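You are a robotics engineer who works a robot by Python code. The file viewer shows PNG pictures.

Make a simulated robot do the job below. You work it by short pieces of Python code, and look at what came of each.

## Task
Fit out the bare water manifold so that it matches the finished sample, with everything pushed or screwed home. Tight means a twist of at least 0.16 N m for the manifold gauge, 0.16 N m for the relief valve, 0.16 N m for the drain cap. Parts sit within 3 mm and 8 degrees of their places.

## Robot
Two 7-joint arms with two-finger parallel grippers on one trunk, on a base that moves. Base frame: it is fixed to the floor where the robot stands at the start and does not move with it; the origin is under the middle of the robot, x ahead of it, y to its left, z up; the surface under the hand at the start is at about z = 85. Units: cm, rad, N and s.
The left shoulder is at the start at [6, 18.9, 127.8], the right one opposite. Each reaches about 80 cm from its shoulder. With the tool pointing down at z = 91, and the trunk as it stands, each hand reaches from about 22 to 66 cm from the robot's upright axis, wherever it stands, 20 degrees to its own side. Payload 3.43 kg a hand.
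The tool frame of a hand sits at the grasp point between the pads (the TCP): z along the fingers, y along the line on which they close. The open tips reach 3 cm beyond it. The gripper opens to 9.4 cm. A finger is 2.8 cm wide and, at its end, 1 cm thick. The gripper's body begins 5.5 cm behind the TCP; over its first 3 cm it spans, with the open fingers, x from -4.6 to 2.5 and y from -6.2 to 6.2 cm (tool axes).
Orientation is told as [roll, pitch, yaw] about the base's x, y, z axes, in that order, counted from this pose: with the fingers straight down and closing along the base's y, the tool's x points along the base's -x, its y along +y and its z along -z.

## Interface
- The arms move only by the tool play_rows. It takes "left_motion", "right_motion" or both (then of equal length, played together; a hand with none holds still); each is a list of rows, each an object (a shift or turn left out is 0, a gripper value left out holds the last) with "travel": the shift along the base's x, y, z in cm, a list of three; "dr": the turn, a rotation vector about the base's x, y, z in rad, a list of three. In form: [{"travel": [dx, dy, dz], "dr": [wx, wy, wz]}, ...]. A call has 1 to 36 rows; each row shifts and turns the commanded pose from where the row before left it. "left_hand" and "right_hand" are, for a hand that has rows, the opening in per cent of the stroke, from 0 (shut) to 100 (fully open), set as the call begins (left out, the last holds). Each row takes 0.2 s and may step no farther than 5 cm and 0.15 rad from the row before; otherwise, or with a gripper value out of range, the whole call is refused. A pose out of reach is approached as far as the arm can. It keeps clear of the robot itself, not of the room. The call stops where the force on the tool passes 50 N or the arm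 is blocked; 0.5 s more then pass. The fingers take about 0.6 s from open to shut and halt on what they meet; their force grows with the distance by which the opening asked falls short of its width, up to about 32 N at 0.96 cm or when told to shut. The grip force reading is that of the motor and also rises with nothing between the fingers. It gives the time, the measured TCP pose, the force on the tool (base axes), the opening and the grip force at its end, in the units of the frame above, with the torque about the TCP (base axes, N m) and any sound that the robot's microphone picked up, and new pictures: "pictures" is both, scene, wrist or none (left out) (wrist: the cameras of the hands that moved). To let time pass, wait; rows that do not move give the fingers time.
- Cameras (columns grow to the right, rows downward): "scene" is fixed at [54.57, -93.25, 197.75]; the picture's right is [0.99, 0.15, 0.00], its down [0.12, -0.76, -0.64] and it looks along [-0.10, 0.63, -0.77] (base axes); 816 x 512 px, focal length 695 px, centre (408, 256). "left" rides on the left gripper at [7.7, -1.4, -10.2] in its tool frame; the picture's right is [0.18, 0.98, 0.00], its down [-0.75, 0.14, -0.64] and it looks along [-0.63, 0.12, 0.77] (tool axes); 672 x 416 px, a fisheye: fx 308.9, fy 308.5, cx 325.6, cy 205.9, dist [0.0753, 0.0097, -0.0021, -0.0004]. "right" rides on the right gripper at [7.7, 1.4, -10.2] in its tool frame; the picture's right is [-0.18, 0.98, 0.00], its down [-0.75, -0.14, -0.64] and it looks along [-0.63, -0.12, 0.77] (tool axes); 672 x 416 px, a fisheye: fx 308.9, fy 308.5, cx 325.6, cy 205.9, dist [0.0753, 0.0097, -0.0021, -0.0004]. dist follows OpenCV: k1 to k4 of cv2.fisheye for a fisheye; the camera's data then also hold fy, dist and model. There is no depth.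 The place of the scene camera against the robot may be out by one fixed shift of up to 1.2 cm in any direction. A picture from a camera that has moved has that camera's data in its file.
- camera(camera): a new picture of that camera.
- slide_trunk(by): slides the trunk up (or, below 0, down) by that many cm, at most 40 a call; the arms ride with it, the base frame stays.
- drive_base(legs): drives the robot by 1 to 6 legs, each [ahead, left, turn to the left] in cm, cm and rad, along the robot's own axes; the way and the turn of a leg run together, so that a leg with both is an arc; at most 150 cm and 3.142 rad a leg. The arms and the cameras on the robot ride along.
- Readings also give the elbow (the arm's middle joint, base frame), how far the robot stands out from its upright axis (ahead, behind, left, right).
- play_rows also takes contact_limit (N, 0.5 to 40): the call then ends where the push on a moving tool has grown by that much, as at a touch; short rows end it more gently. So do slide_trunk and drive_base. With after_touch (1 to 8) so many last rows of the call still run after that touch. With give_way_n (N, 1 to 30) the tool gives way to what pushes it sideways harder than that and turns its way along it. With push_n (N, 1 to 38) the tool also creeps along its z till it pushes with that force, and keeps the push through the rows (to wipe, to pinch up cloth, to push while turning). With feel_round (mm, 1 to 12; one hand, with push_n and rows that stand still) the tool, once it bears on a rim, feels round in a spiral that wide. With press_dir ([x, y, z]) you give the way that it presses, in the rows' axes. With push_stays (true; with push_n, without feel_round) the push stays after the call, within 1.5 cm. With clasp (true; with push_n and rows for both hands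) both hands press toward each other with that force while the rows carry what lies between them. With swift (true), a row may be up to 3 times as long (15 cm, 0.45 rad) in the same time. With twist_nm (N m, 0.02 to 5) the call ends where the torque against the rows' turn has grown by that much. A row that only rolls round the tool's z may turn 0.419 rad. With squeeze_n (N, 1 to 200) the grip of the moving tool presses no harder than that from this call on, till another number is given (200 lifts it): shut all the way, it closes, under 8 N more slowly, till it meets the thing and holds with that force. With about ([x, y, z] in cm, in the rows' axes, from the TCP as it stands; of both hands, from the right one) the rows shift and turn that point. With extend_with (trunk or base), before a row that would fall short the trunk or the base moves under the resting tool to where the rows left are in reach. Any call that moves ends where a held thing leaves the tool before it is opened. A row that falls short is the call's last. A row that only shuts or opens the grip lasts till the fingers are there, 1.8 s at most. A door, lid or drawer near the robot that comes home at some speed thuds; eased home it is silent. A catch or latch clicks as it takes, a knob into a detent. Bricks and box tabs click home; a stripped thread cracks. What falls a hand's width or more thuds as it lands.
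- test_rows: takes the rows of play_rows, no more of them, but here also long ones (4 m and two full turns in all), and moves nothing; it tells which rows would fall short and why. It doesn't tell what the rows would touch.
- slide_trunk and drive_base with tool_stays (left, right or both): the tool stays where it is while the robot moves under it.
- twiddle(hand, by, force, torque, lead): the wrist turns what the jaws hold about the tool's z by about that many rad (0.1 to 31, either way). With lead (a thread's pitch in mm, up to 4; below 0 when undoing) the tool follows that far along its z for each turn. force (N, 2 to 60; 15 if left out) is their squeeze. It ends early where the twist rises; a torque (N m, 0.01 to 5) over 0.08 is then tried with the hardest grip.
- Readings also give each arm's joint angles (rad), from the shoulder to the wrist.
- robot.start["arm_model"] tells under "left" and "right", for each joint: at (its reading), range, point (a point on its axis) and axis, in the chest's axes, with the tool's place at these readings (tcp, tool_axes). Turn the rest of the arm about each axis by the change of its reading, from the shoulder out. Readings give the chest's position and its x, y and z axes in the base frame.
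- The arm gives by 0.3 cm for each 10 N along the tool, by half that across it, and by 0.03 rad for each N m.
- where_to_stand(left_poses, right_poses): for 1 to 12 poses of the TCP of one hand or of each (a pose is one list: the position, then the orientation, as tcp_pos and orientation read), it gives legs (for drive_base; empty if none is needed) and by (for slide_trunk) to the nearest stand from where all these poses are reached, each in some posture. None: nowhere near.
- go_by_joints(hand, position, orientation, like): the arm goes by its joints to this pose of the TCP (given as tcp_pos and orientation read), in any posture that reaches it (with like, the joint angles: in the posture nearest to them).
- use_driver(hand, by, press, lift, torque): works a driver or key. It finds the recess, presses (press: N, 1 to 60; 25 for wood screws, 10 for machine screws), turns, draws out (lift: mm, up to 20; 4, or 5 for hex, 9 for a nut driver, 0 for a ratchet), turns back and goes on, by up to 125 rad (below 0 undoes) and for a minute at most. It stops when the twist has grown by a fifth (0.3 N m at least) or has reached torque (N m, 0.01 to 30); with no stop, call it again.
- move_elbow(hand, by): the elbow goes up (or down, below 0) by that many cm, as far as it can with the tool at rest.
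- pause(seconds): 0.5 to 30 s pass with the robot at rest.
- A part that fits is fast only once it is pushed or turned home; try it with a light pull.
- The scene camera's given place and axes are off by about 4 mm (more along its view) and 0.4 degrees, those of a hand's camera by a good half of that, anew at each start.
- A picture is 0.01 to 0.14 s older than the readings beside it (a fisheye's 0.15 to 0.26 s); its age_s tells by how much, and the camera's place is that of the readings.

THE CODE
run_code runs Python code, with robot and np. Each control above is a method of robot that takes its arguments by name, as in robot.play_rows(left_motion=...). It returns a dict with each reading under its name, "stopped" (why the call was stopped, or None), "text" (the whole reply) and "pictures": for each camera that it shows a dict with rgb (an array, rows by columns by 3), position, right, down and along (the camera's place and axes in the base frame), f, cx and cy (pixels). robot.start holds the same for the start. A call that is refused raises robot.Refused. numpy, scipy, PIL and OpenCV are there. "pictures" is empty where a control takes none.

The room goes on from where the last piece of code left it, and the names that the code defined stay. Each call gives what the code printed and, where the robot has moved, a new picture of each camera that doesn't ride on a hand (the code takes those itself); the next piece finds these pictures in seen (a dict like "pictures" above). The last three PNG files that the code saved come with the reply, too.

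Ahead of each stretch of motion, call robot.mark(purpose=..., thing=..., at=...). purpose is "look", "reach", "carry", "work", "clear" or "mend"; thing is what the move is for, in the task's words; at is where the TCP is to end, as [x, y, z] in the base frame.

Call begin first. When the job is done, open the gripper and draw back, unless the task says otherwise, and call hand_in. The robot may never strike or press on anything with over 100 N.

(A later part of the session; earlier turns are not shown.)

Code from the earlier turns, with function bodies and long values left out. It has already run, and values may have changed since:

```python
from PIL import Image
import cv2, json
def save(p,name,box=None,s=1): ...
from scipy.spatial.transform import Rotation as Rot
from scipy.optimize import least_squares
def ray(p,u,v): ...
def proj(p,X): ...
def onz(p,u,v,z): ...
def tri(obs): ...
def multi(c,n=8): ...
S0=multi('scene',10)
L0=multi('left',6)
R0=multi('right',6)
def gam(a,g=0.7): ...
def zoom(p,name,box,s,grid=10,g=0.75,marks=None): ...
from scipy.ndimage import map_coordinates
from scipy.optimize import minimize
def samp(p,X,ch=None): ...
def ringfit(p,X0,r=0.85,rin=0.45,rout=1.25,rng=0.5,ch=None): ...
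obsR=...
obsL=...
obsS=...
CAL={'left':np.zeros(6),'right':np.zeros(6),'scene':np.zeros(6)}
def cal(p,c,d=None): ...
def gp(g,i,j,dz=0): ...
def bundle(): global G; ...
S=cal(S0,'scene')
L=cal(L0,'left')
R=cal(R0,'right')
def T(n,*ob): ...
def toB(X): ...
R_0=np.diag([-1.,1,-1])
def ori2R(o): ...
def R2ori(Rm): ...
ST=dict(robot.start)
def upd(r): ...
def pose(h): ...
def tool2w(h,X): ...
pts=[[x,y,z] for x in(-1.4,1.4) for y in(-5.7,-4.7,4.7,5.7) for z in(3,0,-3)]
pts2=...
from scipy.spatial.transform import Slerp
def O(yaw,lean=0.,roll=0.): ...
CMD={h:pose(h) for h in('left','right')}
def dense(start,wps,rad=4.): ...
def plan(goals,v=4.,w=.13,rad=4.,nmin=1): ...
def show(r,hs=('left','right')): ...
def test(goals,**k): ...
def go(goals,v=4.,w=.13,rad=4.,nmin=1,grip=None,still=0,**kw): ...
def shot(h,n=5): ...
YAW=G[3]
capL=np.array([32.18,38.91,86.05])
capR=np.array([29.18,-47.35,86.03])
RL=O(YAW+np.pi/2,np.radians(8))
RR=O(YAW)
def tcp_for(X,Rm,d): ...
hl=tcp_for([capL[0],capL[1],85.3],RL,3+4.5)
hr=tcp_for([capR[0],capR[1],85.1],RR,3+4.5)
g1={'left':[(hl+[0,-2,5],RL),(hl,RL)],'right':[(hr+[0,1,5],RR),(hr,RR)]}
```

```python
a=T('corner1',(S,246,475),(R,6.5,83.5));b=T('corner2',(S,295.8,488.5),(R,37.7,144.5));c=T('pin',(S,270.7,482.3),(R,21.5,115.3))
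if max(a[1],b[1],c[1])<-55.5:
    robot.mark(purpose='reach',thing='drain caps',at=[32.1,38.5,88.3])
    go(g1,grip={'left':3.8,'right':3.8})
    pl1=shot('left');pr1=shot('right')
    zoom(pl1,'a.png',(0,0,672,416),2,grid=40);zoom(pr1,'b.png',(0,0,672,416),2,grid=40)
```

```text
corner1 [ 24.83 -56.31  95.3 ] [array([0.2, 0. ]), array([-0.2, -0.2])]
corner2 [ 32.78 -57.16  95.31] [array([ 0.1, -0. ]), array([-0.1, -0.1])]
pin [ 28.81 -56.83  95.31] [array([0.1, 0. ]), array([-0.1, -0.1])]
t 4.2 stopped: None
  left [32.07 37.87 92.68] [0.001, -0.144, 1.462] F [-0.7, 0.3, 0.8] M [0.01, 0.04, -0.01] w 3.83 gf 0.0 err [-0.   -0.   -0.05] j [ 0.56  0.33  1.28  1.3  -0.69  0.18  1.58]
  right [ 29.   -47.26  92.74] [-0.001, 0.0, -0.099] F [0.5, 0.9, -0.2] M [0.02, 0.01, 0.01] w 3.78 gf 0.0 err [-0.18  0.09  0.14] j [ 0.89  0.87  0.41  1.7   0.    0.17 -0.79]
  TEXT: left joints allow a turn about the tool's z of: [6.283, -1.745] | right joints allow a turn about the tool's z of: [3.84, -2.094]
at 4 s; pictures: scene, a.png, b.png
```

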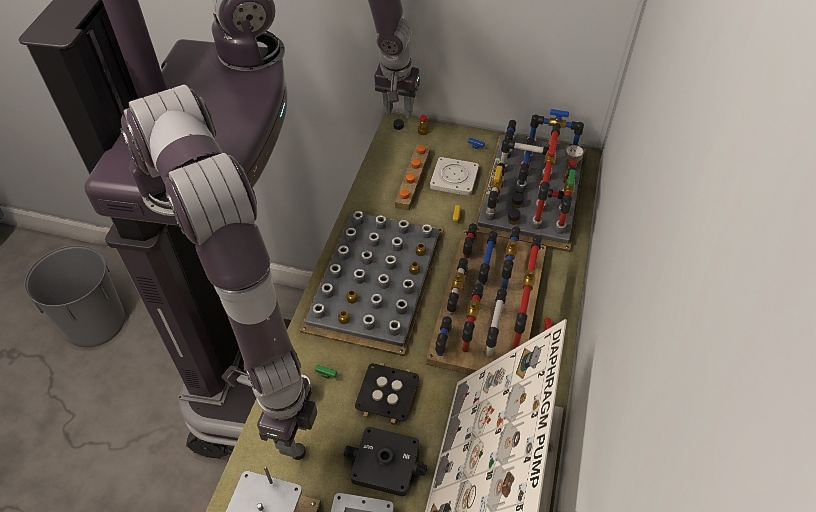

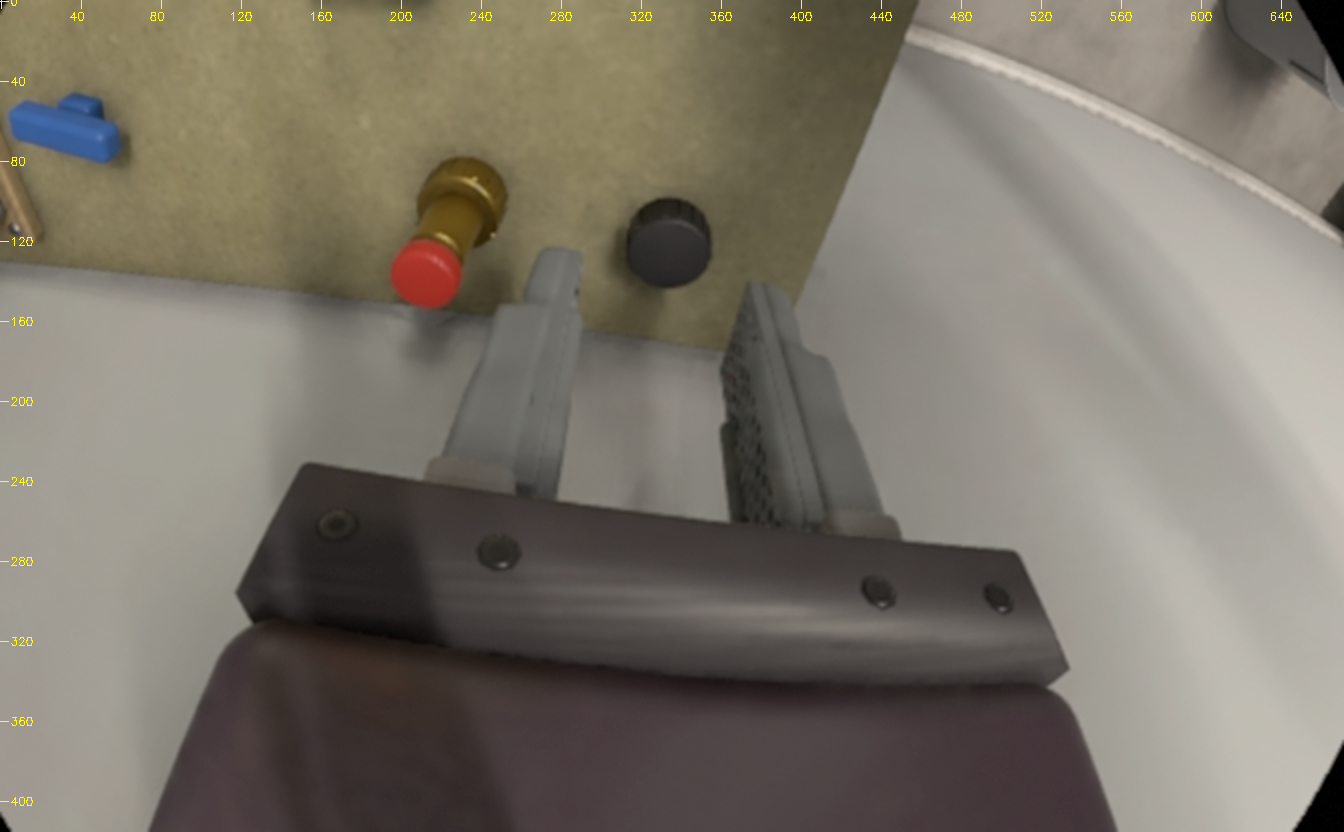

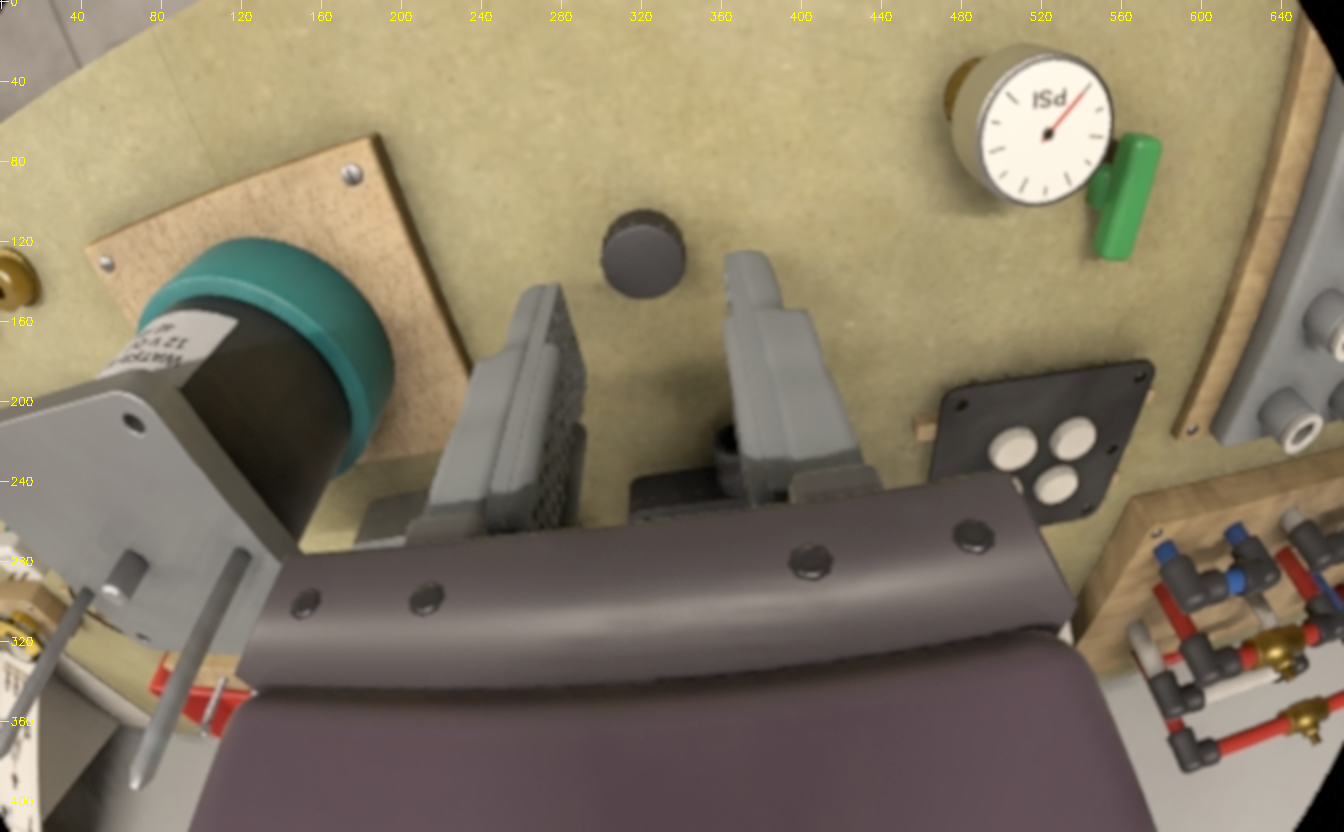

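```python
def circfit(p,X0,r0,rng=.3,fixr=False,arc=None,Rm=None,dr=.05,blur=.6):
    a=cv2.GaussianBlur(gam(p['rgb'],.6).astype(float),(0,0),blur)
    th=np.linspace(0,2*np.pi,90,endpoint=False) if arc is None else np.linspace(arc[0],arc[1],70)
    Rm=np.eye(3) if Rm is None else Rm
    C=np.stack([np.cos(th),np.sin(th),0*th],1)@Rm.T
    def s(X):
        uv=proj(p,X);return np.stack([map_coordinates(a[...,k],[uv[:,1],uv[:,0]],order=3,mode='nearest',prefilter=False) for k in range(3)],1)
    def f(d):
        c=np.array(X0)+Rm@[d[0],d[1],0];r=r0 if fixr else d[2]
        return -np.mean(np.linalg.norm(s(c+C*(r+dr))-s(c+C*(r-dr)),axis=1)**.5)
    best=min((f([i,j,r0]),i,j) for i in np.linspace(-rng,rng,9) for j in np.linspace(-rng,rng,9))
    x0=np.array([best[1],best[2],r0])
    o=minimize(f,x0,method='Nelder-Mead',options=dict(xatol=2e-3,fatol=1e-3,initial_simplex=np.vstack([x0,x0+np.eye(3)*.04])))
    c=np.array(X0)+Rm@[o.x[0],o.x[1],0];r=r0 if fixr else o.x[2]
    return c,r,proj(p,c)
def circ(c,r,n=24,Rm=None):
    th=np.linspace(0,2*np.pi,n,endpoint=False);C=np.stack([np.cos(th),np.sin(th),0*th],1)
    return np.array(c)+r*(C if Rm is None else C@Rm.T)
def view(p,name,X,half=60,s=7,pts=None,g=.6):
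    u,v=proj(p,X);hw,hh=(half,half) if np.isscalar(half) else half
    box=(int(u-hw),int(v-hh),int(u+hw),int(v+hh));a=gam(p['rgb'],g)
    im=Image.fromarray(a).crop(box);a=np.array(im.resize((int(im.width*s),int(im.height*s)),Image.BICUBIC))
    for uu in range(-(-box[0]//10)*10,box[2],10):
        x=int((uu-box[0]+.5)*s);cv2.line(a,(x,0),(x,8),(255,255,0),1);cv2.putText(a,str(uu),(x-12,20),0,.38,(255,255,0),1)
    for vv in range(-(-box[1]//10)*10,box[3],10):
        y=int((vv-box[1]+.5)*s);cv2.line(a,(0,y),(8,y),(255,255,0),1);cv2.putText(a,str(vv),(10,y+4),0,.38,(255,255,0),1)
    if pts is not None:
        for m in proj(p,np.array(pts)):
            cv2.circle(a,(int((m[0]-box[0]+.5)*s),int((m[1]-box[1]+.5)*s)),2,(255,0,255),-1)
    Image.fromarray(a).save(name)
L1=cal(pl1,'left');R1=cal(pr1,'right')
c1,r1,uv1=circfit(L1,onz(L1,334,125,86.05),1.1,rng=.15);print(c1,r1,uv1)
c2,r2,uv2=circfit(R1,onz(R1,321,129,86.05),1.1,rng=.15);print(c2,r2,uv2)
c3,r3,uv3=circfit(L1,onz(L1,212.5,138,89.25),.7,rng=.15);print(c3,r3,uv3)
view(L1,'a.png',(c1+c3)/2,(100,50),7,np.vstack([circ(c1,r1),circ(c3,r3)]))
view(R1,'b.png',c2,(70,50),7,circ(c2,r2))
zoom(pr1,'c.png',(460,10,672,280),4.5)
```

```text
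[31.97 39.02 86.05] 1.2738703436589893 [333.61 126.85]
[ 29.35 -47.43  86.05] 1.2559705328995654 [321.44 131.1 ]
[38.33 38.11 89.25] 0.9071818212615992 [211.2  139.81]
at 4 s; pictures: a.png, b.png, c.png
```

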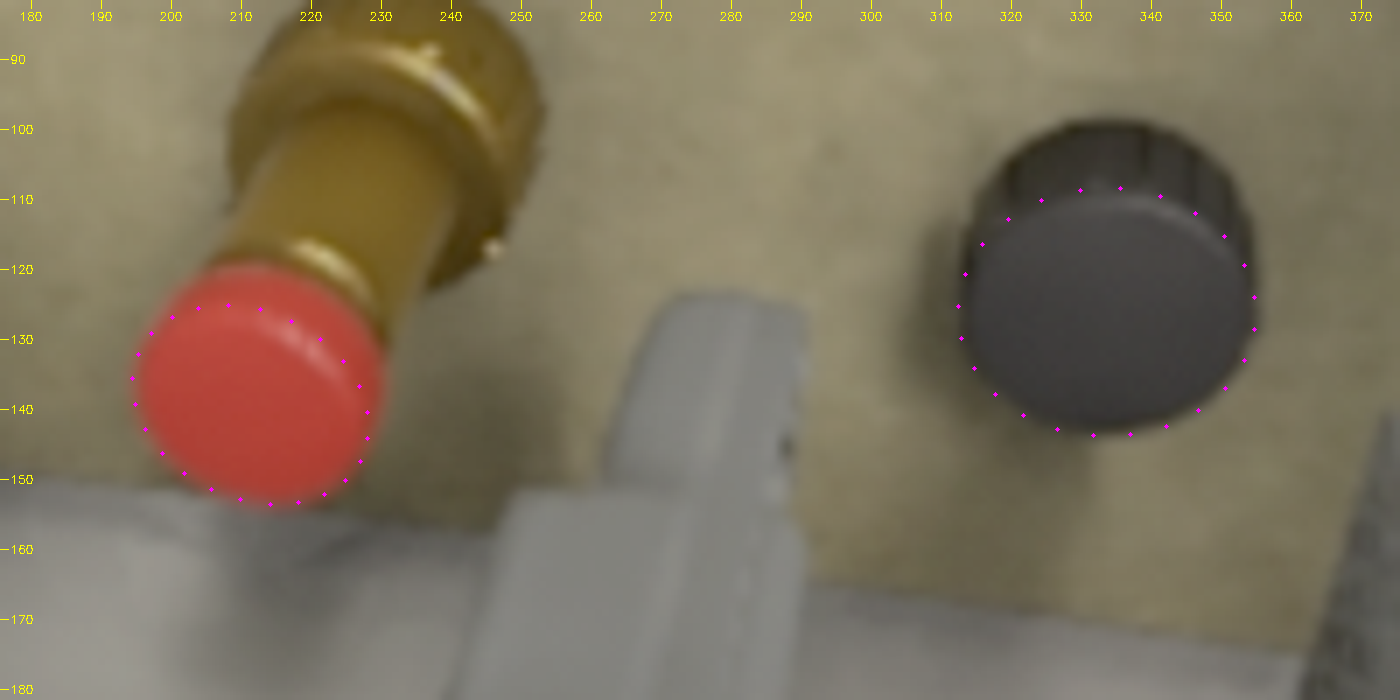

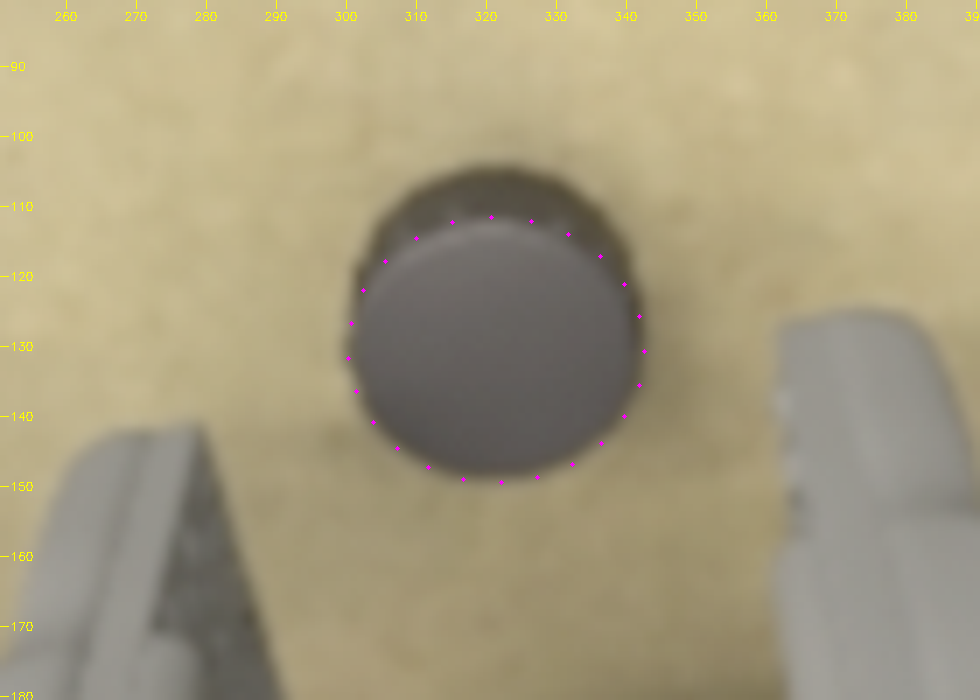

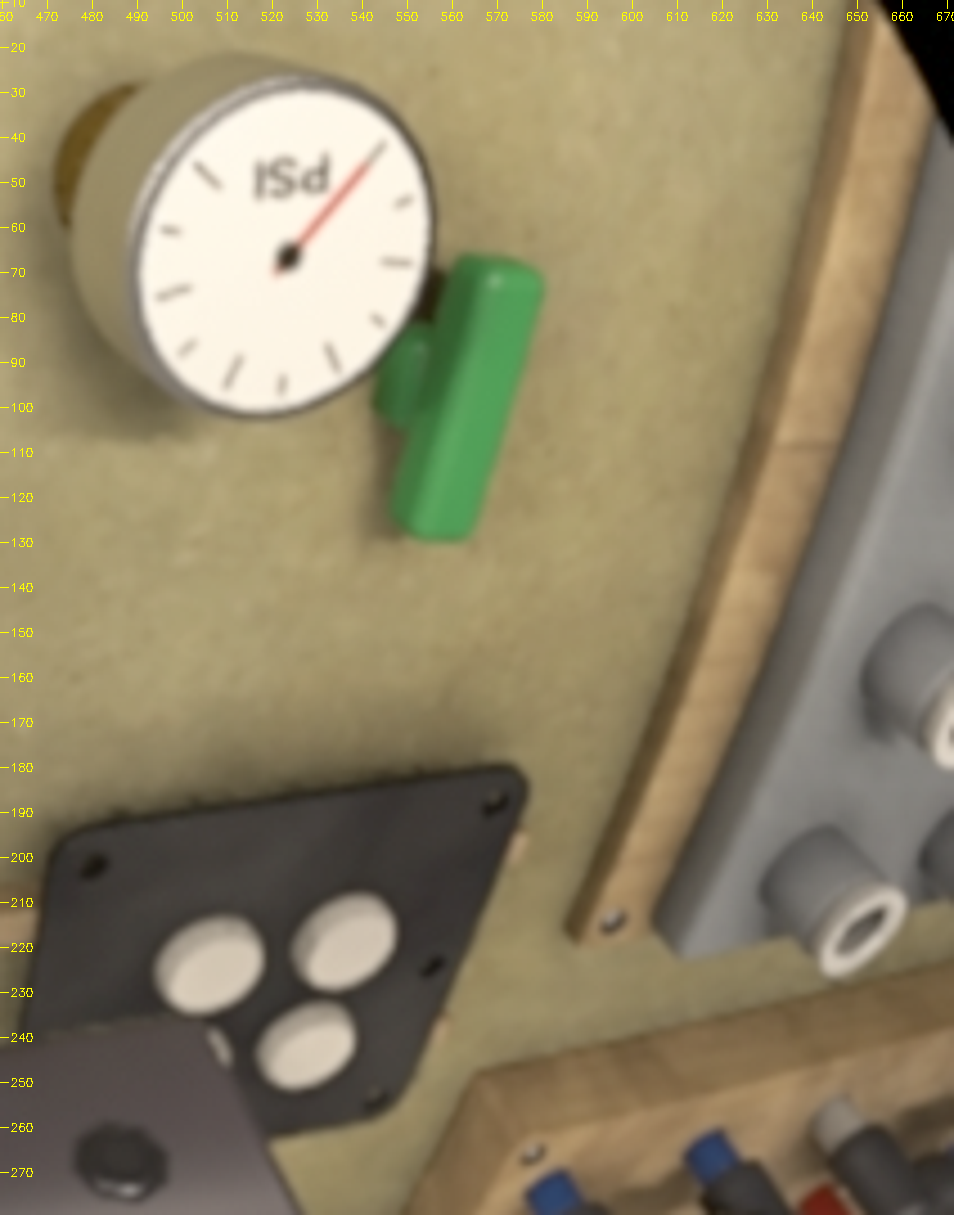

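```python
L0['tcp']=(np.array(robot.start['left_tcp_pos']),ori2R(robot.start['left_orientation']));R0['tcp']=(np.array(robot.start['right_tcp_pos']),ori2R(robot.start['right_orientation']))
# landmarks: name -> list of (view index,u,v,sigma)
VIEWS=[('right',R0,obsR),('left',L0,obsL),('scene',S0,obsS),('left',pl1,{}),('right',pr1,{})]
LM={'gauge':[(2,298.9,383,.3),(0,180.2,22.8,.3),(4,523.6,66.6,.3)],
'capR':[(2,296.9,449.6,.4),(0,120.8,65.3,.6),(4,321.44,131.1,.4)],
'capL':[(2,398.3,122.3,.4),(1,554.7,103.3,.6),(3,333.6,126.85,.4)],
'relief':[(2,423,117,.4),(1,540.5,152.8,.6),(3,211.6,139.5,.6)],
'pscrew':[(2,400.7,350.6,.4),(0,318,125.3,.4),(4,595.6,214.3,.5)],
'rscrew':[(2,430.4,355.2,.4),(1,71.8,140,.4),(0,318.3,169.3,.4),(4,578,266,.5)],
'pumpc':[(2,246,475,.4),(0,6.5,83.5,.4),(4,67,211,.7)]}
FING=[(3,-1,3.8,291.5,125,1.),(3,1,3.8,374,140.5,1.),(4,-1,3.8,279,141,1.),(4,1,3.8,361.5,126.5,1.)]
XB=None
def bundle():
    global G,LMX,VE,FC
    n=len(VIEWS);names=list(LM)
    def res(x):
        g=x[:4];D={'left':x[4:10],'right':x[10:16],'scene':x[16:22]};r=[];Q=[]
        for vi,(c,p,ob) in enumerate(VIEWS):
            e=x[24+6*vi:30+6*vi]
            q=cal(p,c,D[c]+(e if c!='scene' else 0));Q.append(q)
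            ks=list(ob)
            if ks: X=np.array([gp(g,*k) for k in ks]);r+=list(((proj(q,X)-np.array([ob[k] for k in ks]))/0.25).ravel())
            r+=list(e[:3]/.04)+list(e[3:]/.002)
        for li,nm in enumerate(names):
            X=x[24+6*n+3*li:27+6*n+3*li]
            for vi,u,v,s in LM[nm]: r+=list((proj(Q[vi],X)-[u,v])/s)
        for vi,sd,w,u,v,s in FING:
            c,p,_=VIEWS[vi];q=cal(p,c,D[c]);X=p['tcp'][0]+p['tcp'][1]@[x[22],sd*w/2,x[23]];r+=list((proj(q,X)-[u,v])/s)
        r+=[(x[22]-1.38)/.06,(x[23]-2.95)/.08]
        for c in('left','right'): r+=list(D[c][:3]/.15)+list(D[c][3:]/.003)
        r+=list(D['scene'][:3]/.8)+list(D['scene'][3:]/.005)
        return np.array(r)
    x0=np.zeros(24+6*n+3*len(names));x0[:4]=G;x0[4:10]=CAL['left'];x0[10:16]=CAL['right'];x0[16:22]=CAL['scene'];x0[22:24]=1.4,3
    for li,nm in enumerate(names): x0[24+6*n+3*li:27+6*n+3*li]=tri([(cal(VIEWS[vi][1],VIEWS[vi][0]),u,v) for vi,u,v,s in LM[nm]])[0]
    o=least_squares(res,x0,x_scale='jac',loss='soft_l1',f_scale=2.);x=o.x;G=x[:4].copy()
    CAL['left'],CAL['right'],CAL['scene']=x[4:10].copy(),x[10:16].copy(),x[16:22].copy()
    VE=x[24:24+6*n].reshape(n,6);LMX={nm:x[24+6*n+3*li:27+6*n+3*li] for li,nm in enumerate(names)}
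    sd=np.sqrt(np.diag(np.linalg.inv(o.jac.T@o.jac)))
    print('G',np.round(G,4).tolist(),'sd',np.round(sd[:4],4).tolist(),'rms',round(np.sqrt(np.mean(o.fun**2)),2),'max',round(np.abs(o.fun).max(),1),'fing',x[22:24])
    for k,c in enumerate(CAL): print(c,CAL[c][:3],np.degrees(CAL[c][3:]),'sd',sd[4+6*k:7+6*k])
bundle();print(LMX)
L1=cal(pl1,'left');R1=cal(pr1,'right')
print(onz(L1,*uv1,LMX['capL'][2]),onz(R1,*uv2,LMX['capR'][2]))
# bench height from the cap's lower rim
for P_,nm,uv in((L1,'capL',(334,98.3)),(R1,'capR',(321.5,104))):
    c=LMX[nm];d=ray(P_,*uv);o=P_['position'];zz=np.linspace(83,86,301);X=o+d*((zz-o[2])/d[2])[:,None];rr=np.linalg.norm(X[:,:2]-c[:2],axis=1);print(nm,'bottom z',zz[np.argmin(abs(rr-1.25))])
```

```text
G [35.2226, -8.7219, 88.9758, -0.1025] sd [0.0625, 0.0471, 0.1032, 0.0013] rms 0.51 max 3.9 fing [1.4  2.95]
left [ 0.04 -0.01 -0.25] [ 0.03  0.03 -0.1 ] sd [0.05 0.07 0.1 ]
right [-0.07 -0.09  0.05] [-0.02 -0.06 -0.06] sd [0.05 0.07 0.1 ]
scene [0.8  0.2  0.36] [-0.07 -0.08 -0.16] sd [0.36 0.31 0.21]
{'gauge': array([ 26.97, -36.47,  88.66]), 'capR': array([ 29.21, -47.45,  86.11]), 'capL': array([31.9 , 38.84, 86.07]), 'relief': array([38.19, 37.88, 89.33]), 'pscrew': array([ 43.21, -25.22,  85.64]), 'rscrew': array([ 48.87, -26.3 ,  87.08]), 'pumpc': array([ 24.83, -56.38,  95.36])}
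[31.88 38.87 86.07] [ 29.24 -47.51  86.11]
capL bottom z 84.88
capR bottom z 85.02
at 4 s; pictures: none, as the robot has not moved
```

```python
def fix(h,X): return np.array(X,float)+(CMD[h][0]-pose(h)[0])
def grip(gs,**kw):
    a={}
    for h,g in gs.items(): a[h+'_motion']=[{'travel':[0,0,0]}];a[h+'_hand']=float(np.clip(g/9.4*100,0,100))
    r=upd(robot.play_rows(**a,**kw));show(r,list(gs));return r
tl=tcp_for([31.88,38.87,85.7],RL,2.6);tr=np.array([29.23,-47.49,88.17])
go({'left':[(fix('left',tl),RL)],'right':[(fix('right',tr),RR)]},v=1.2,contact_limit=6)
pl2=shot('left');pr2=shot('right')
view(cal(pl2,'left'),'a.png',LMX['capL'],(100,70),6,circ(LMX['capL'],1.25))
view(cal(pr2,'right'),'b.png',LMX['capR'],(100,70),6,circ(LMX['capR'],1.25))
```

```text
t 7.2 stopped: None
  left [31.83 38.44 88.29] [0.001, -0.144, 1.462] F [0.1, 0.1, 0.7] M [-0.02, -0.01, -0.01] w 3.83 gf 0.1 err [-0.01 -0.07 -0.03] j [ 0.58  0.46  1.38  1.09 -0.76  0.16  1.62]
  right [ 29.34 -47.42  88.09] [-0.001, 0.0, -0.099] F [-0.1, 0.6, 0.0] M [0.0, 0.03, -0.02] w 3.78 gf 0.1 err [-0.07  0.16  0.06] j [ 0.89  1.01  0.42  1.58  0.01  0.13 -0.79]
  TEXT: left joints allow a turn about the tool's z of: [6.283, -1.745] | right joints allow a turn about the tool's z of: [3.84, -2.094]
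at 7 s; pictures: scene, a.png, b.png
```

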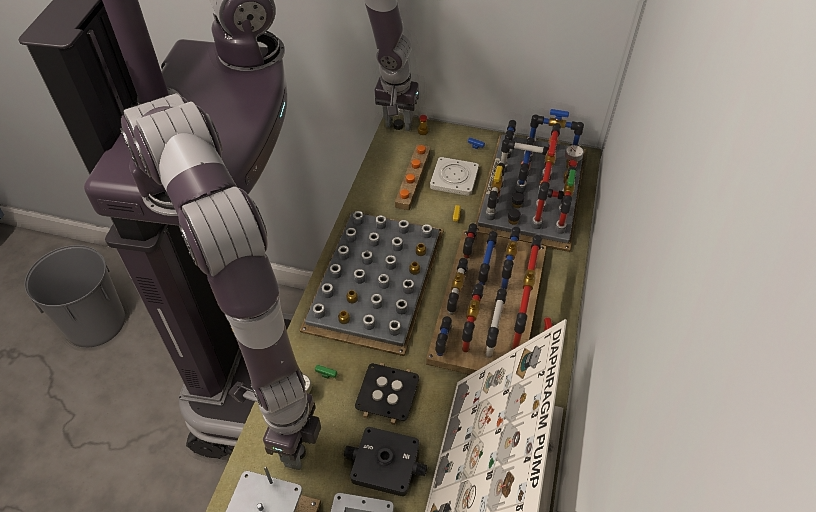

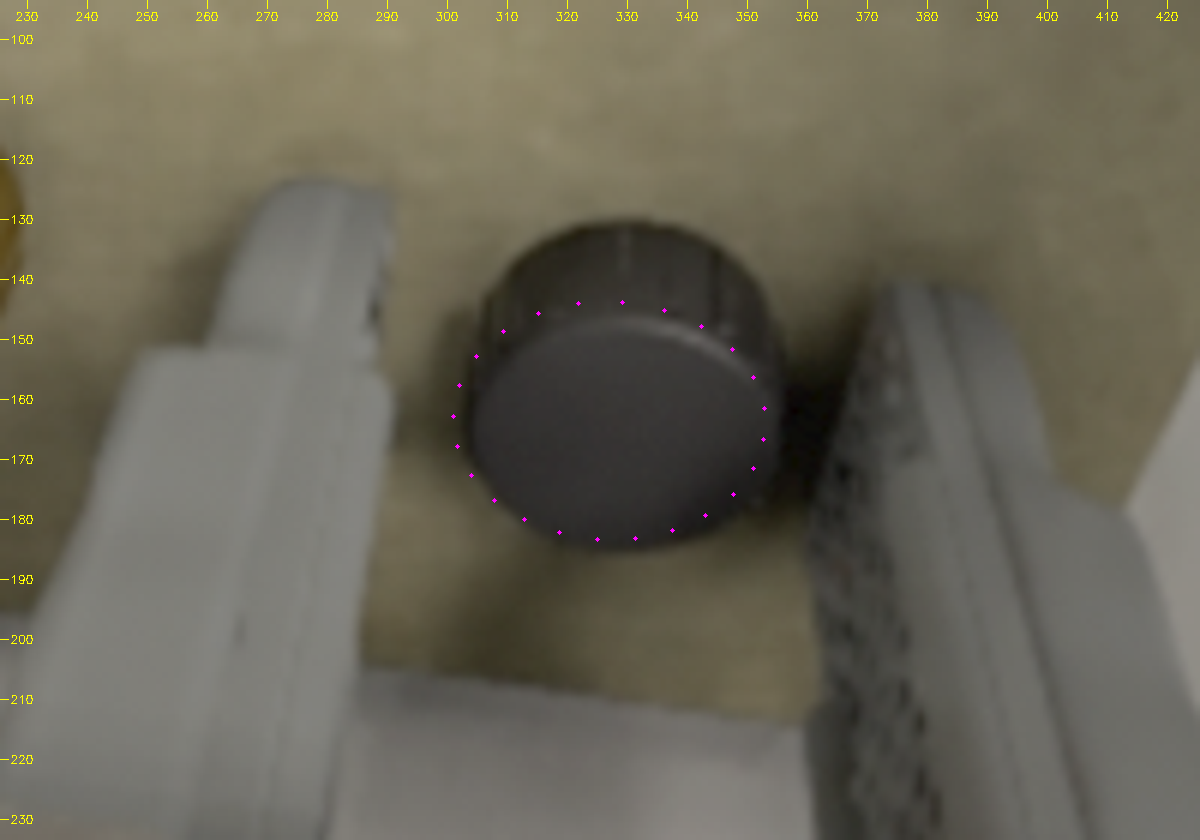

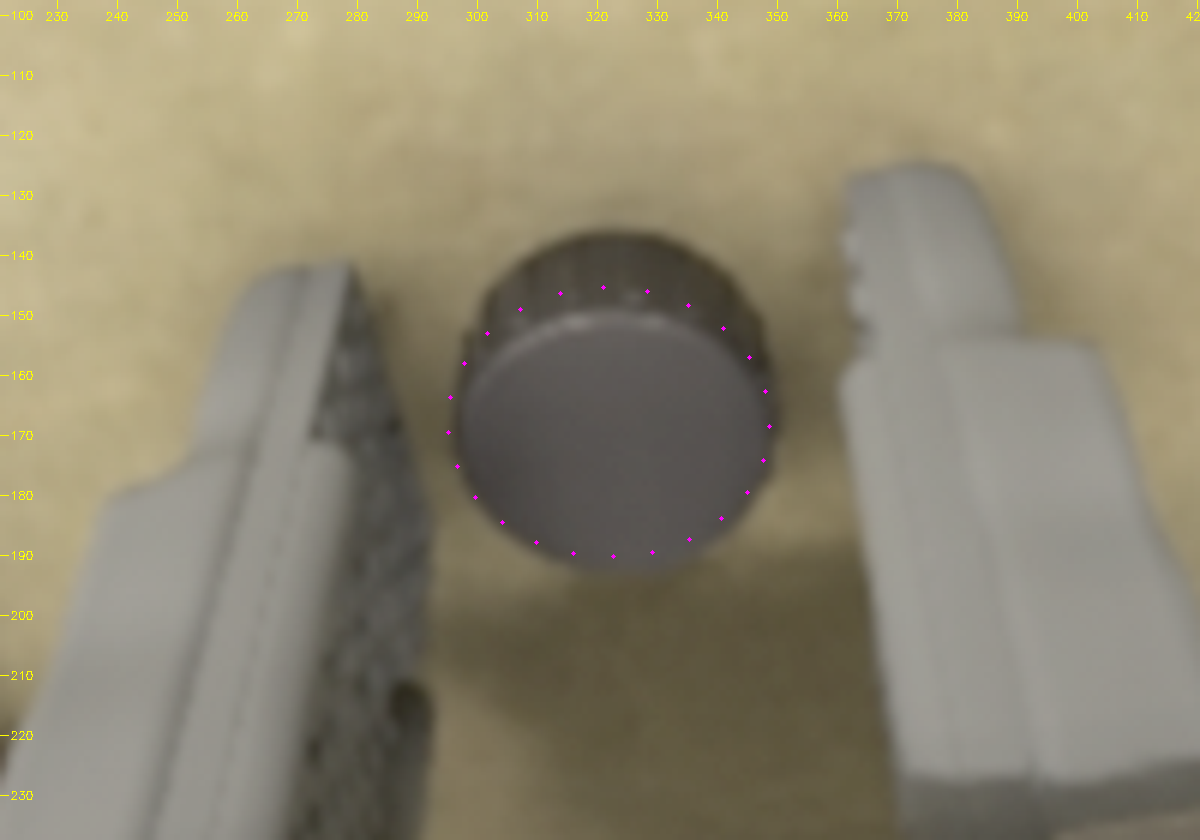

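```python
for nm,pp,h in(('capL',pl2,'left'),('capR',pr2,'right')):
    c,r,uv=circfit(cal(pp,h),LMX[nm],1.25,rng=.2);print(nm,c,r,uv)
    VIEWS.append((h,pp,{}));LM[nm].append((len(VIEWS)-1,*uv,.5))
bundle();print(LMX)
grip({'left':0,'right':0})
pl3=shot('left');pr3=shot('right')
def w2t(h,X): p,Rm=pose(h);return (np.array(X)-p)@Rm
HELD={}
for nm,pp,h,f in(('capL',pl3,'left','a.png'),('capR',pr3,'right','b.png')):
    q=cal(pp,h);c,r,uv=circfit(q,LMX[nm],1.25,rng=.2);HELD[h]=w2t(h,c);print(nm,c,r,uv,'tool',HELD[h])
    view(q,f,c,(100,70),6,circ(c,r))
```

```text
capL [31.74 38.98 86.07] 1.2557673200341526 [330.05 167.19]
capR [ 29.39 -47.46  86.11] 1.241498199250191 [322.86 172.1 ]
G [35.2055, -8.7152, 89.0147, -0.1016] sd [0.0603, 0.0448, 0.1026, 0.0013] rms 0.54 max 4.1 fing [1.41 2.96]
left [ 0.03 -0.01 -0.3 ] [ 0.02  0.06 -0.12] sd [0.05 0.07 0.1 ]
right [-0.07 -0.1   0.03] [-0.04 -0.04 -0.1 ] sd [0.05 0.07 0.1 ]
scene [0.86 0.24 0.39] [-0.03 -0.12 -0.2 ] sd [0.36 0.3  0.21]
{'gauge': array([ 26.98, -36.47,  88.69]), 'capR': array([ 29.23, -47.44,  86.18]), 'capL': array([31.84, 38.75, 86.25]), 'relief': array([38.12, 37.85, 89.39]), 'pscrew': array([ 43.21, -25.21,  85.69]), 'rscrew': array([ 48.87, -26.27,  87.13]), 'pumpc': array([ 24.86, -56.37,  95.39])}
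t 7.9 stopped: None
  left [31.81 38.43 88.31] [0.002, -0.144, 1.463] F [0.1, -0.6, -0.7] M [0.0, 0.0, -0.02] w 2.46 gf 32.6 err [-0.03 -0.08 -0.01] j [ 0.58  0.46  1.38  1.09 -0.76  0.16  1.63]
  right [ 29.33 -47.32  88.07] [0.001, 0.002, -0.108] F [-0.1, 0.3, 0.3] M [-0.02, 0.0, 0.02] w 2.49 gf 31.8 err [-0.08  0.26  0.04] j [ 0.89  1.01  0.42  1.58  0.    0.13 -0.78]
  TEXT: left joints allow a turn about the tool's z of: [6.283, -1.745] | right joints allow a turn about the tool's z of: [3.84, -2.094]
capL [31.82 38.76 86.25] 1.2344241494905384 [328.26 166.  ] tool [-0.03  0.02  2.09]
capR [ 29.18 -47.65  86.18] 1.243451463268194 [320.53 170.28] tool [ 0.11 -0.34  1.89]
at 8 s; pictures: scene, a.png, b.png
```

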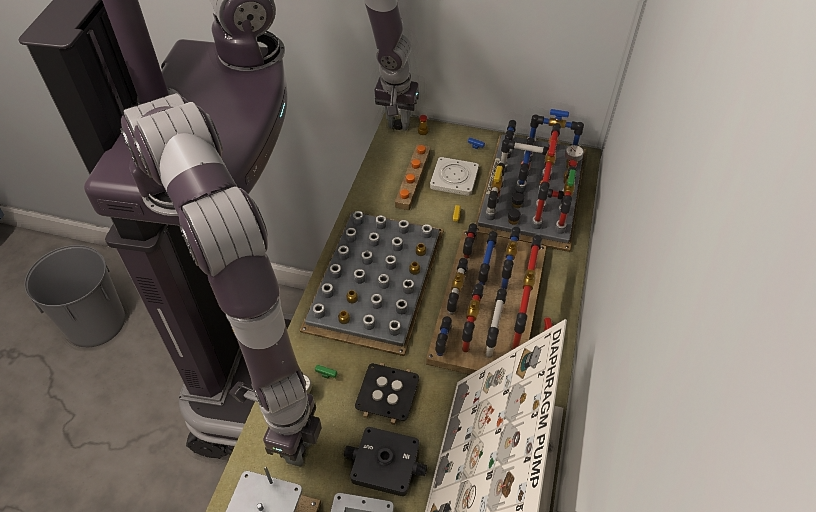

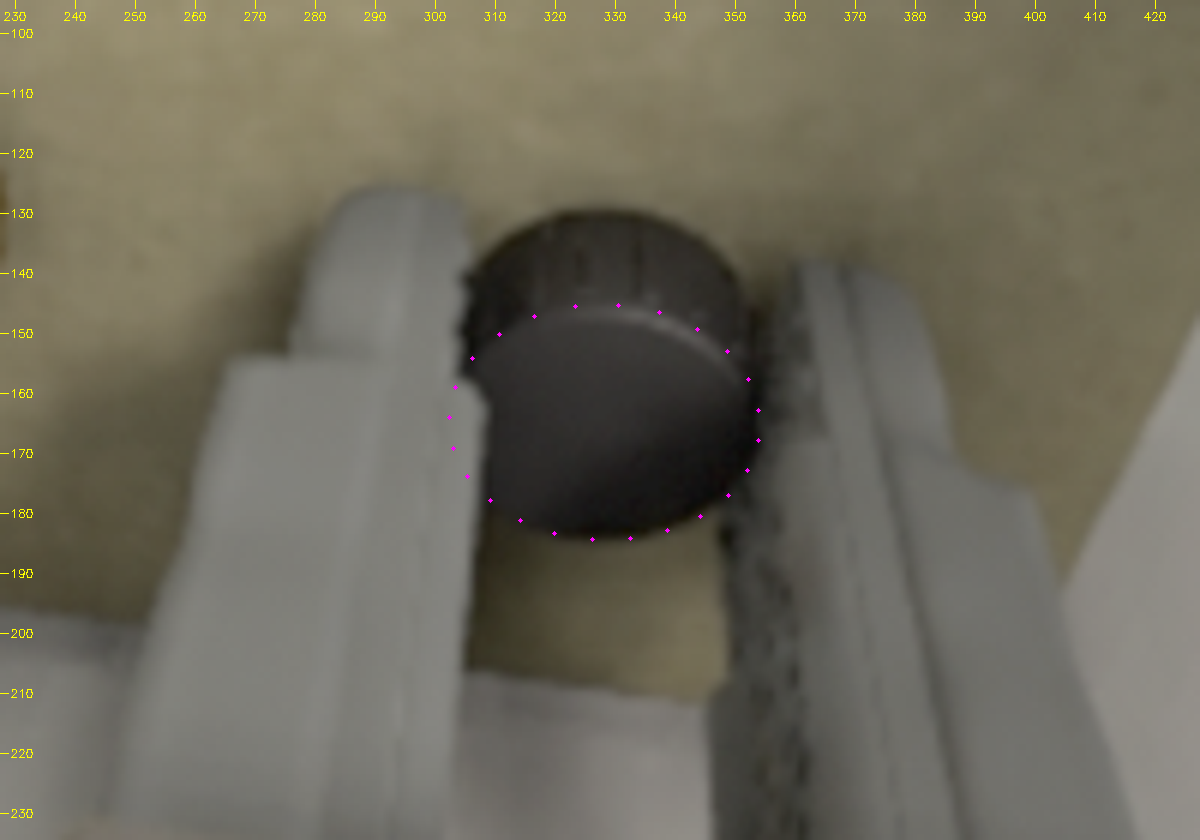

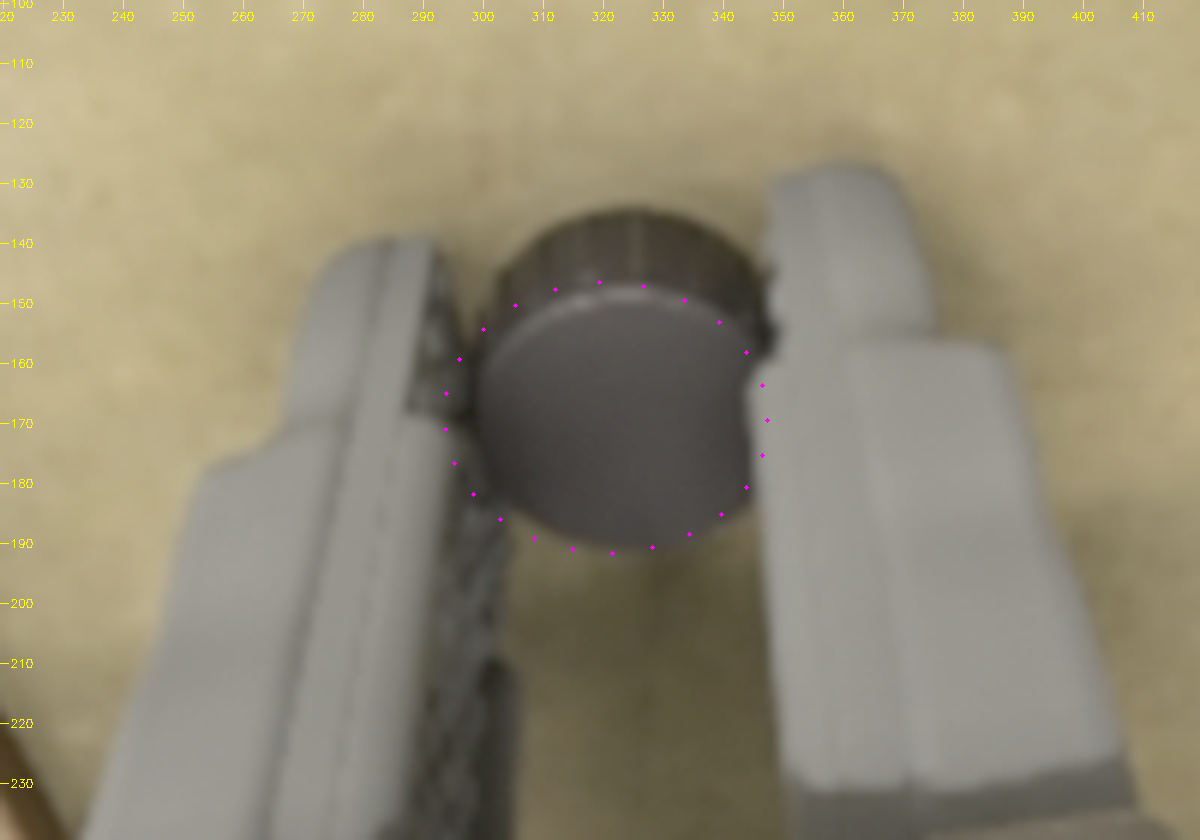

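```python
def tcp_held(X,Rm,off): return np.array(X,float)-Rm@np.array(off)
HELD['left']=np.array([-0.03,0,2.09])
tgt=gp(G,1,1);print(tgt)
hl=tcp_held([tgt[0],tgt[1],92.7],RL,HELD['left'])
p0=CMD['left'][0]
g={'left':[(p0+[0,-1.5,8],RL,4),(hl+[0,2,2.5],RL,3),(hl,RL)]}
test(g)
robot.mark(purpose='carry',thing='drain cap',at=(hl-[0,0,3]).tolist())
go(g)
pl4=shot('left');q=cal(pl4,'left')
zoom(pl4,'a.png',(0,0,672,416),2,grid=40,marks=proj(q,[gp(G,i,j) for i in range(4) for j in range(6)]))
view(q,'b.png',tgt,(90,70),7,np.vstack([circ(tgt,.65),circ(tool2w('left',HELD['left']),1.25)]))
```

```text
[ 31.96 -15.92  89.01]
{'left': 17}
every row is in reach
t 11.7 stopped: None
  left [ 31.95 -16.44  94.7 ] [0.002, -0.144, 1.463] F [-0.2, 0.2, 0.4] M [-0.02, 0.0, 0.02] w 2.46 gf 32.2 err [ 0.03 -0.2  -0.07] j [-0.98  0.74  0.99  0.72 -0.13  0.8   2.53]
  TEXT: left joints allow a turn about the tool's z of: [5.411, -0.349]
at 12 s; pictures: scene, a.png, b.png
```

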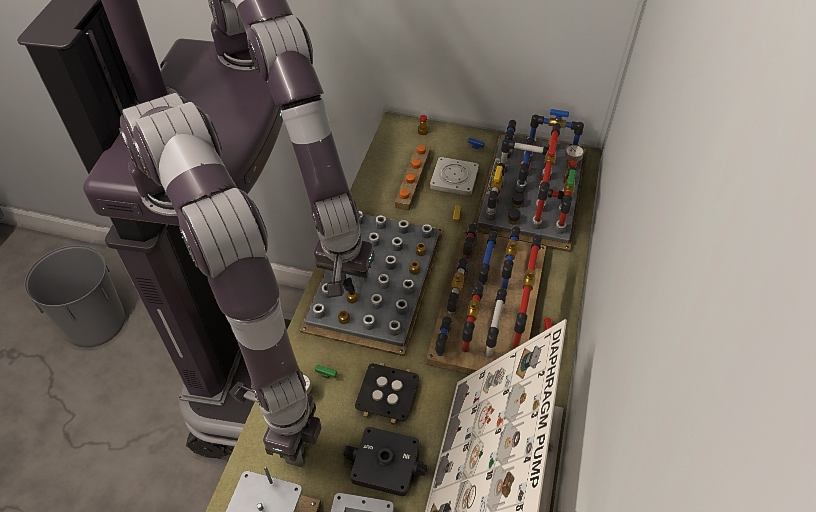

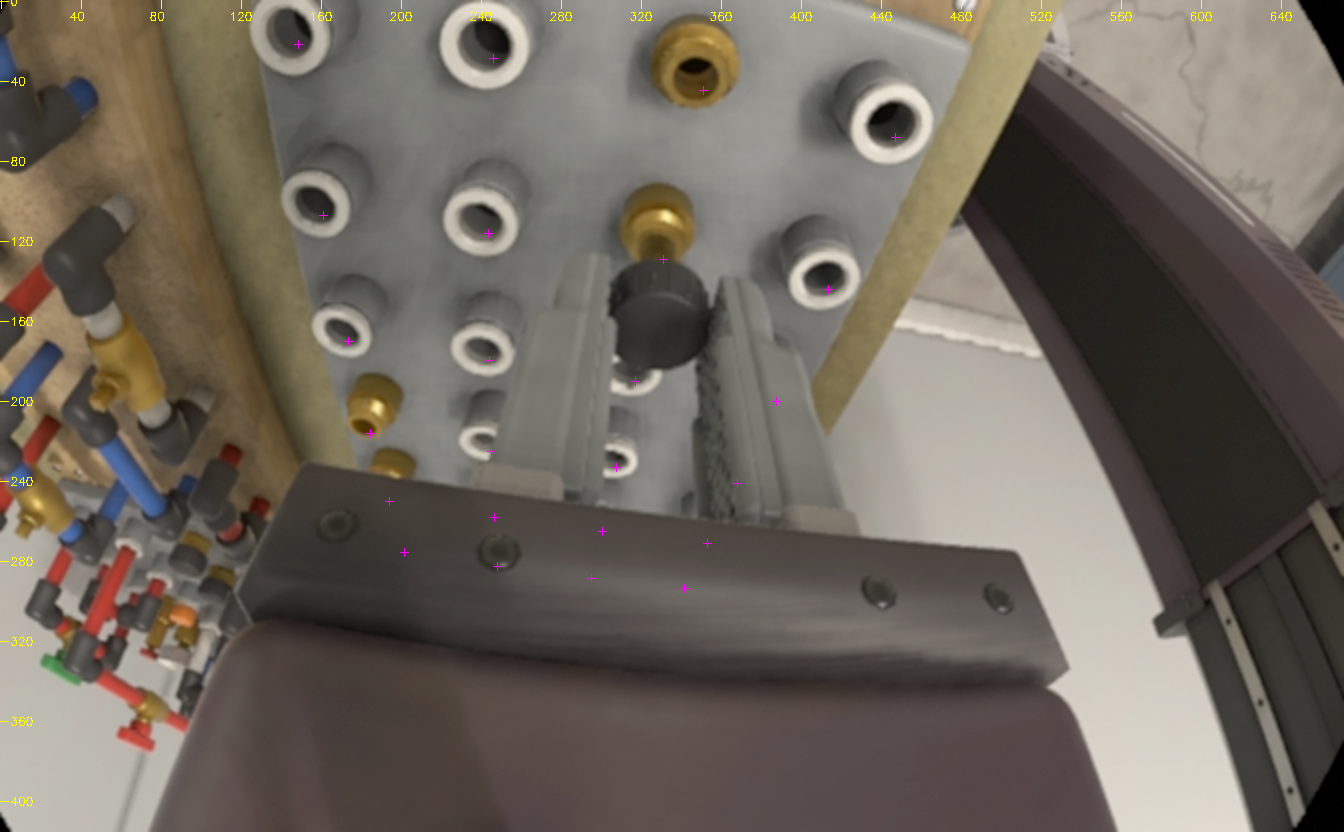

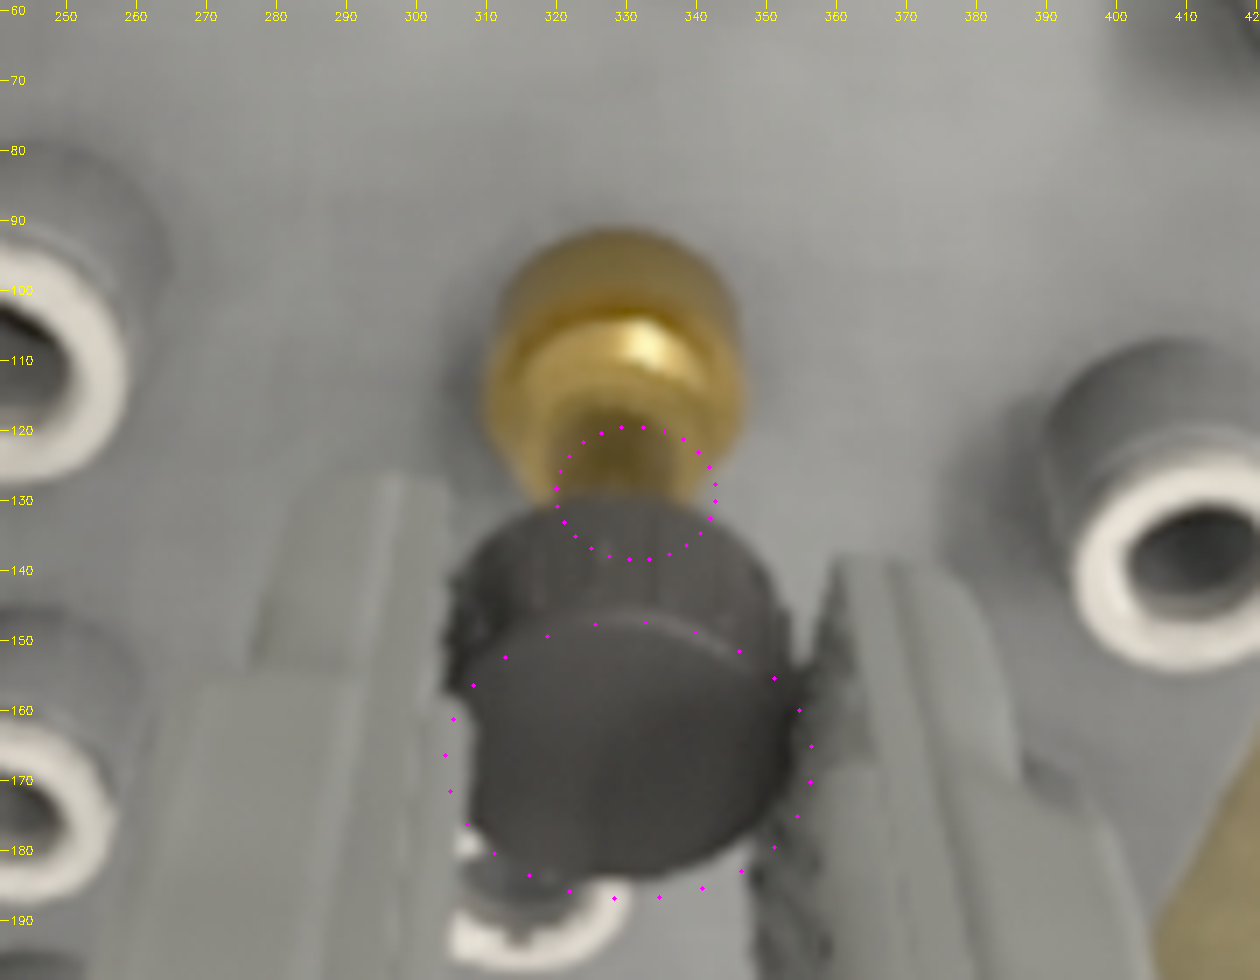

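```python
def camT(p):
    Rc=np.stack([p['right'],p['down'],p['along']],1);u,_,vt=np.linalg.svd(Rc);return np.array(p['position'],float),u@vt
for nm,p in [('L0',L0),('l1',pl1),('l2',pl2),('l3',pl3),('l4',pl4),('R0',R0),('r1',pr1),('r2',pr2),('r3',pr3)]:
    c,Rc=camT(p);t,Rt=p['tcp'];print(nm,(c-t)@Rt,np.round(Rot.from_matrix(Rt.T@Rc).as_rotvec(),4).tolist())
print(robot.start['pictures'].keys(), robot.camera(camera='left')['text'], robot.camera(camera='left')['taken'])
for i in range(3): print(robot.camera(camera='left')['pictures']['left']['position'])
print(seen.keys())
```

```text
L0 [ 7.46 -1.43 -9.9 ] [-0.5825, -0.4838, 1.3276]
l1 [  7.6   -1.69 -10.09] [-0.5816, -0.4805, 1.326]
l2 [  7.56  -1.58 -10.15] [-0.581, -0.4821, 1.3257]
l3 [  7.56  -1.56 -10.14] [-0.581, -0.4832, 1.3264]
l4 [  7.61  -1.69 -10.11] [-0.5781, -0.4814, 1.3276]
R0 [  7.83   1.67 -10.18] [-0.5083, -0.6108, 1.6771]
r1 [  7.7    1.61 -10.12] [-0.5073, -0.6098, 1.6771]
r2 [  7.81   1.64 -10.21] [-0.5075, -0.6086, 1.6772]
r3 [  7.72   1.45 -10.12] [-0.5039, -0.6122, 1.677]
dict_keys(['scene', 'right', 'left']) taken 
[ 32.68 -25.55 103.61]
[ 32.68 -25.55 103.61]
[ 32.68 -25.55 103.61]
dict_keys(['scene'])
at 12 s; pictures: none, as the robot has not moved
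```

```python
for a,b in((pl2,pl3),(pr2,pr3)):
    print(camT(a)[0],camT(b)[0],np.round(Rot.from_matrix(camT(b)[1]@camT(a)[1].T).as_rotvec(),4).tolist(),'tcp',b['tcp'][0]-a['tcp'][0])
    for box in((0,10,200,130),(440,10,640,130)):
        ga=cv2.cvtColor(a['rgb'],cv2.COLOR_RGB2GRAY)[box[1]:box[3],box[0]:box[2]].astype(np.float32);gb=cv2.cvtColor(b['rgb'],cv2.COLOR_RGB2GRAY)[box[1]:box[3],box[0]:box[2]].astype(np.float32)
        print('  shift',cv2.phaseCorrelate(ga,gb,cv2.createHanningWindow(ga.shape[::-1],cv2.CV_32F)))
def ports(p,h,keys,rng=.5,pr=True):
    q=cal(p,h);ob={}
    for k in keys:
        X=gp(G,*k);uv,c,sc=ringfit(q,X,rng=rng);ob[k]=uv
        if pr: print(k,c-X,round(sc))
    return ob
ob=ports(pl4,'left',[(0,0),(0,1),(2,0),(2,1),(2,2),(3,0),(3,1),(3,2)])
print(ST['chest position'],ST['chest axes'],ST['robot x, y, heading'])
```

```text
[32.44 29.38 97.25] [32.42 29.37 97.26] [0.0008, 0.0008, 0.0001] tcp [-0.02 -0.01  0.02]
  shift ((-1.5477882521490045, -0.7794221743199046), 1.0793094752629597)
  shift ((0.6397539622972772, -0.0574910144942109), 0.8236048711140951)
[ 21.73 -45.01  98.3 ] [ 21.83 -45.06  98.21] [-0.0019, 0.0026, -0.0103] tcp [-0.01  0.1  -0.02]
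  shift ((-0.2774385892464295, -0.31104898171540185), 0.9910511655807495)
  shift ((0.762020603898165, -5.331257137463126), 0.9076561481157939)
(0, 0) [ 0.17 -0.34  0.  ] 412
(0, 1) [ 0.19 -0.35  0.  ] 353
(2, 0) [ 0.17 -0.34  0.  ] 389
(2, 1) [ 0.18 -0.36  0.  ] 307
(2, 2) [ 0.17 -0.4   0.  ] 277
(3, 0) [ 0.19 -0.34  0.  ] 259
(3, 1) [ 0.17 -0.34  0.  ] 254
(3, 2) [ 0.14 -0.38  0.  ] 264
[0.18, -0.31, 128.0] [[1.0, 0.0, -0.0012], [0.0, 1.0, 0.0023], [0.0012, -0.0023, 1.0]] [-0.28, -0.21, -0.001]
at 12 s; pictures: none, as the robot has not moved
```

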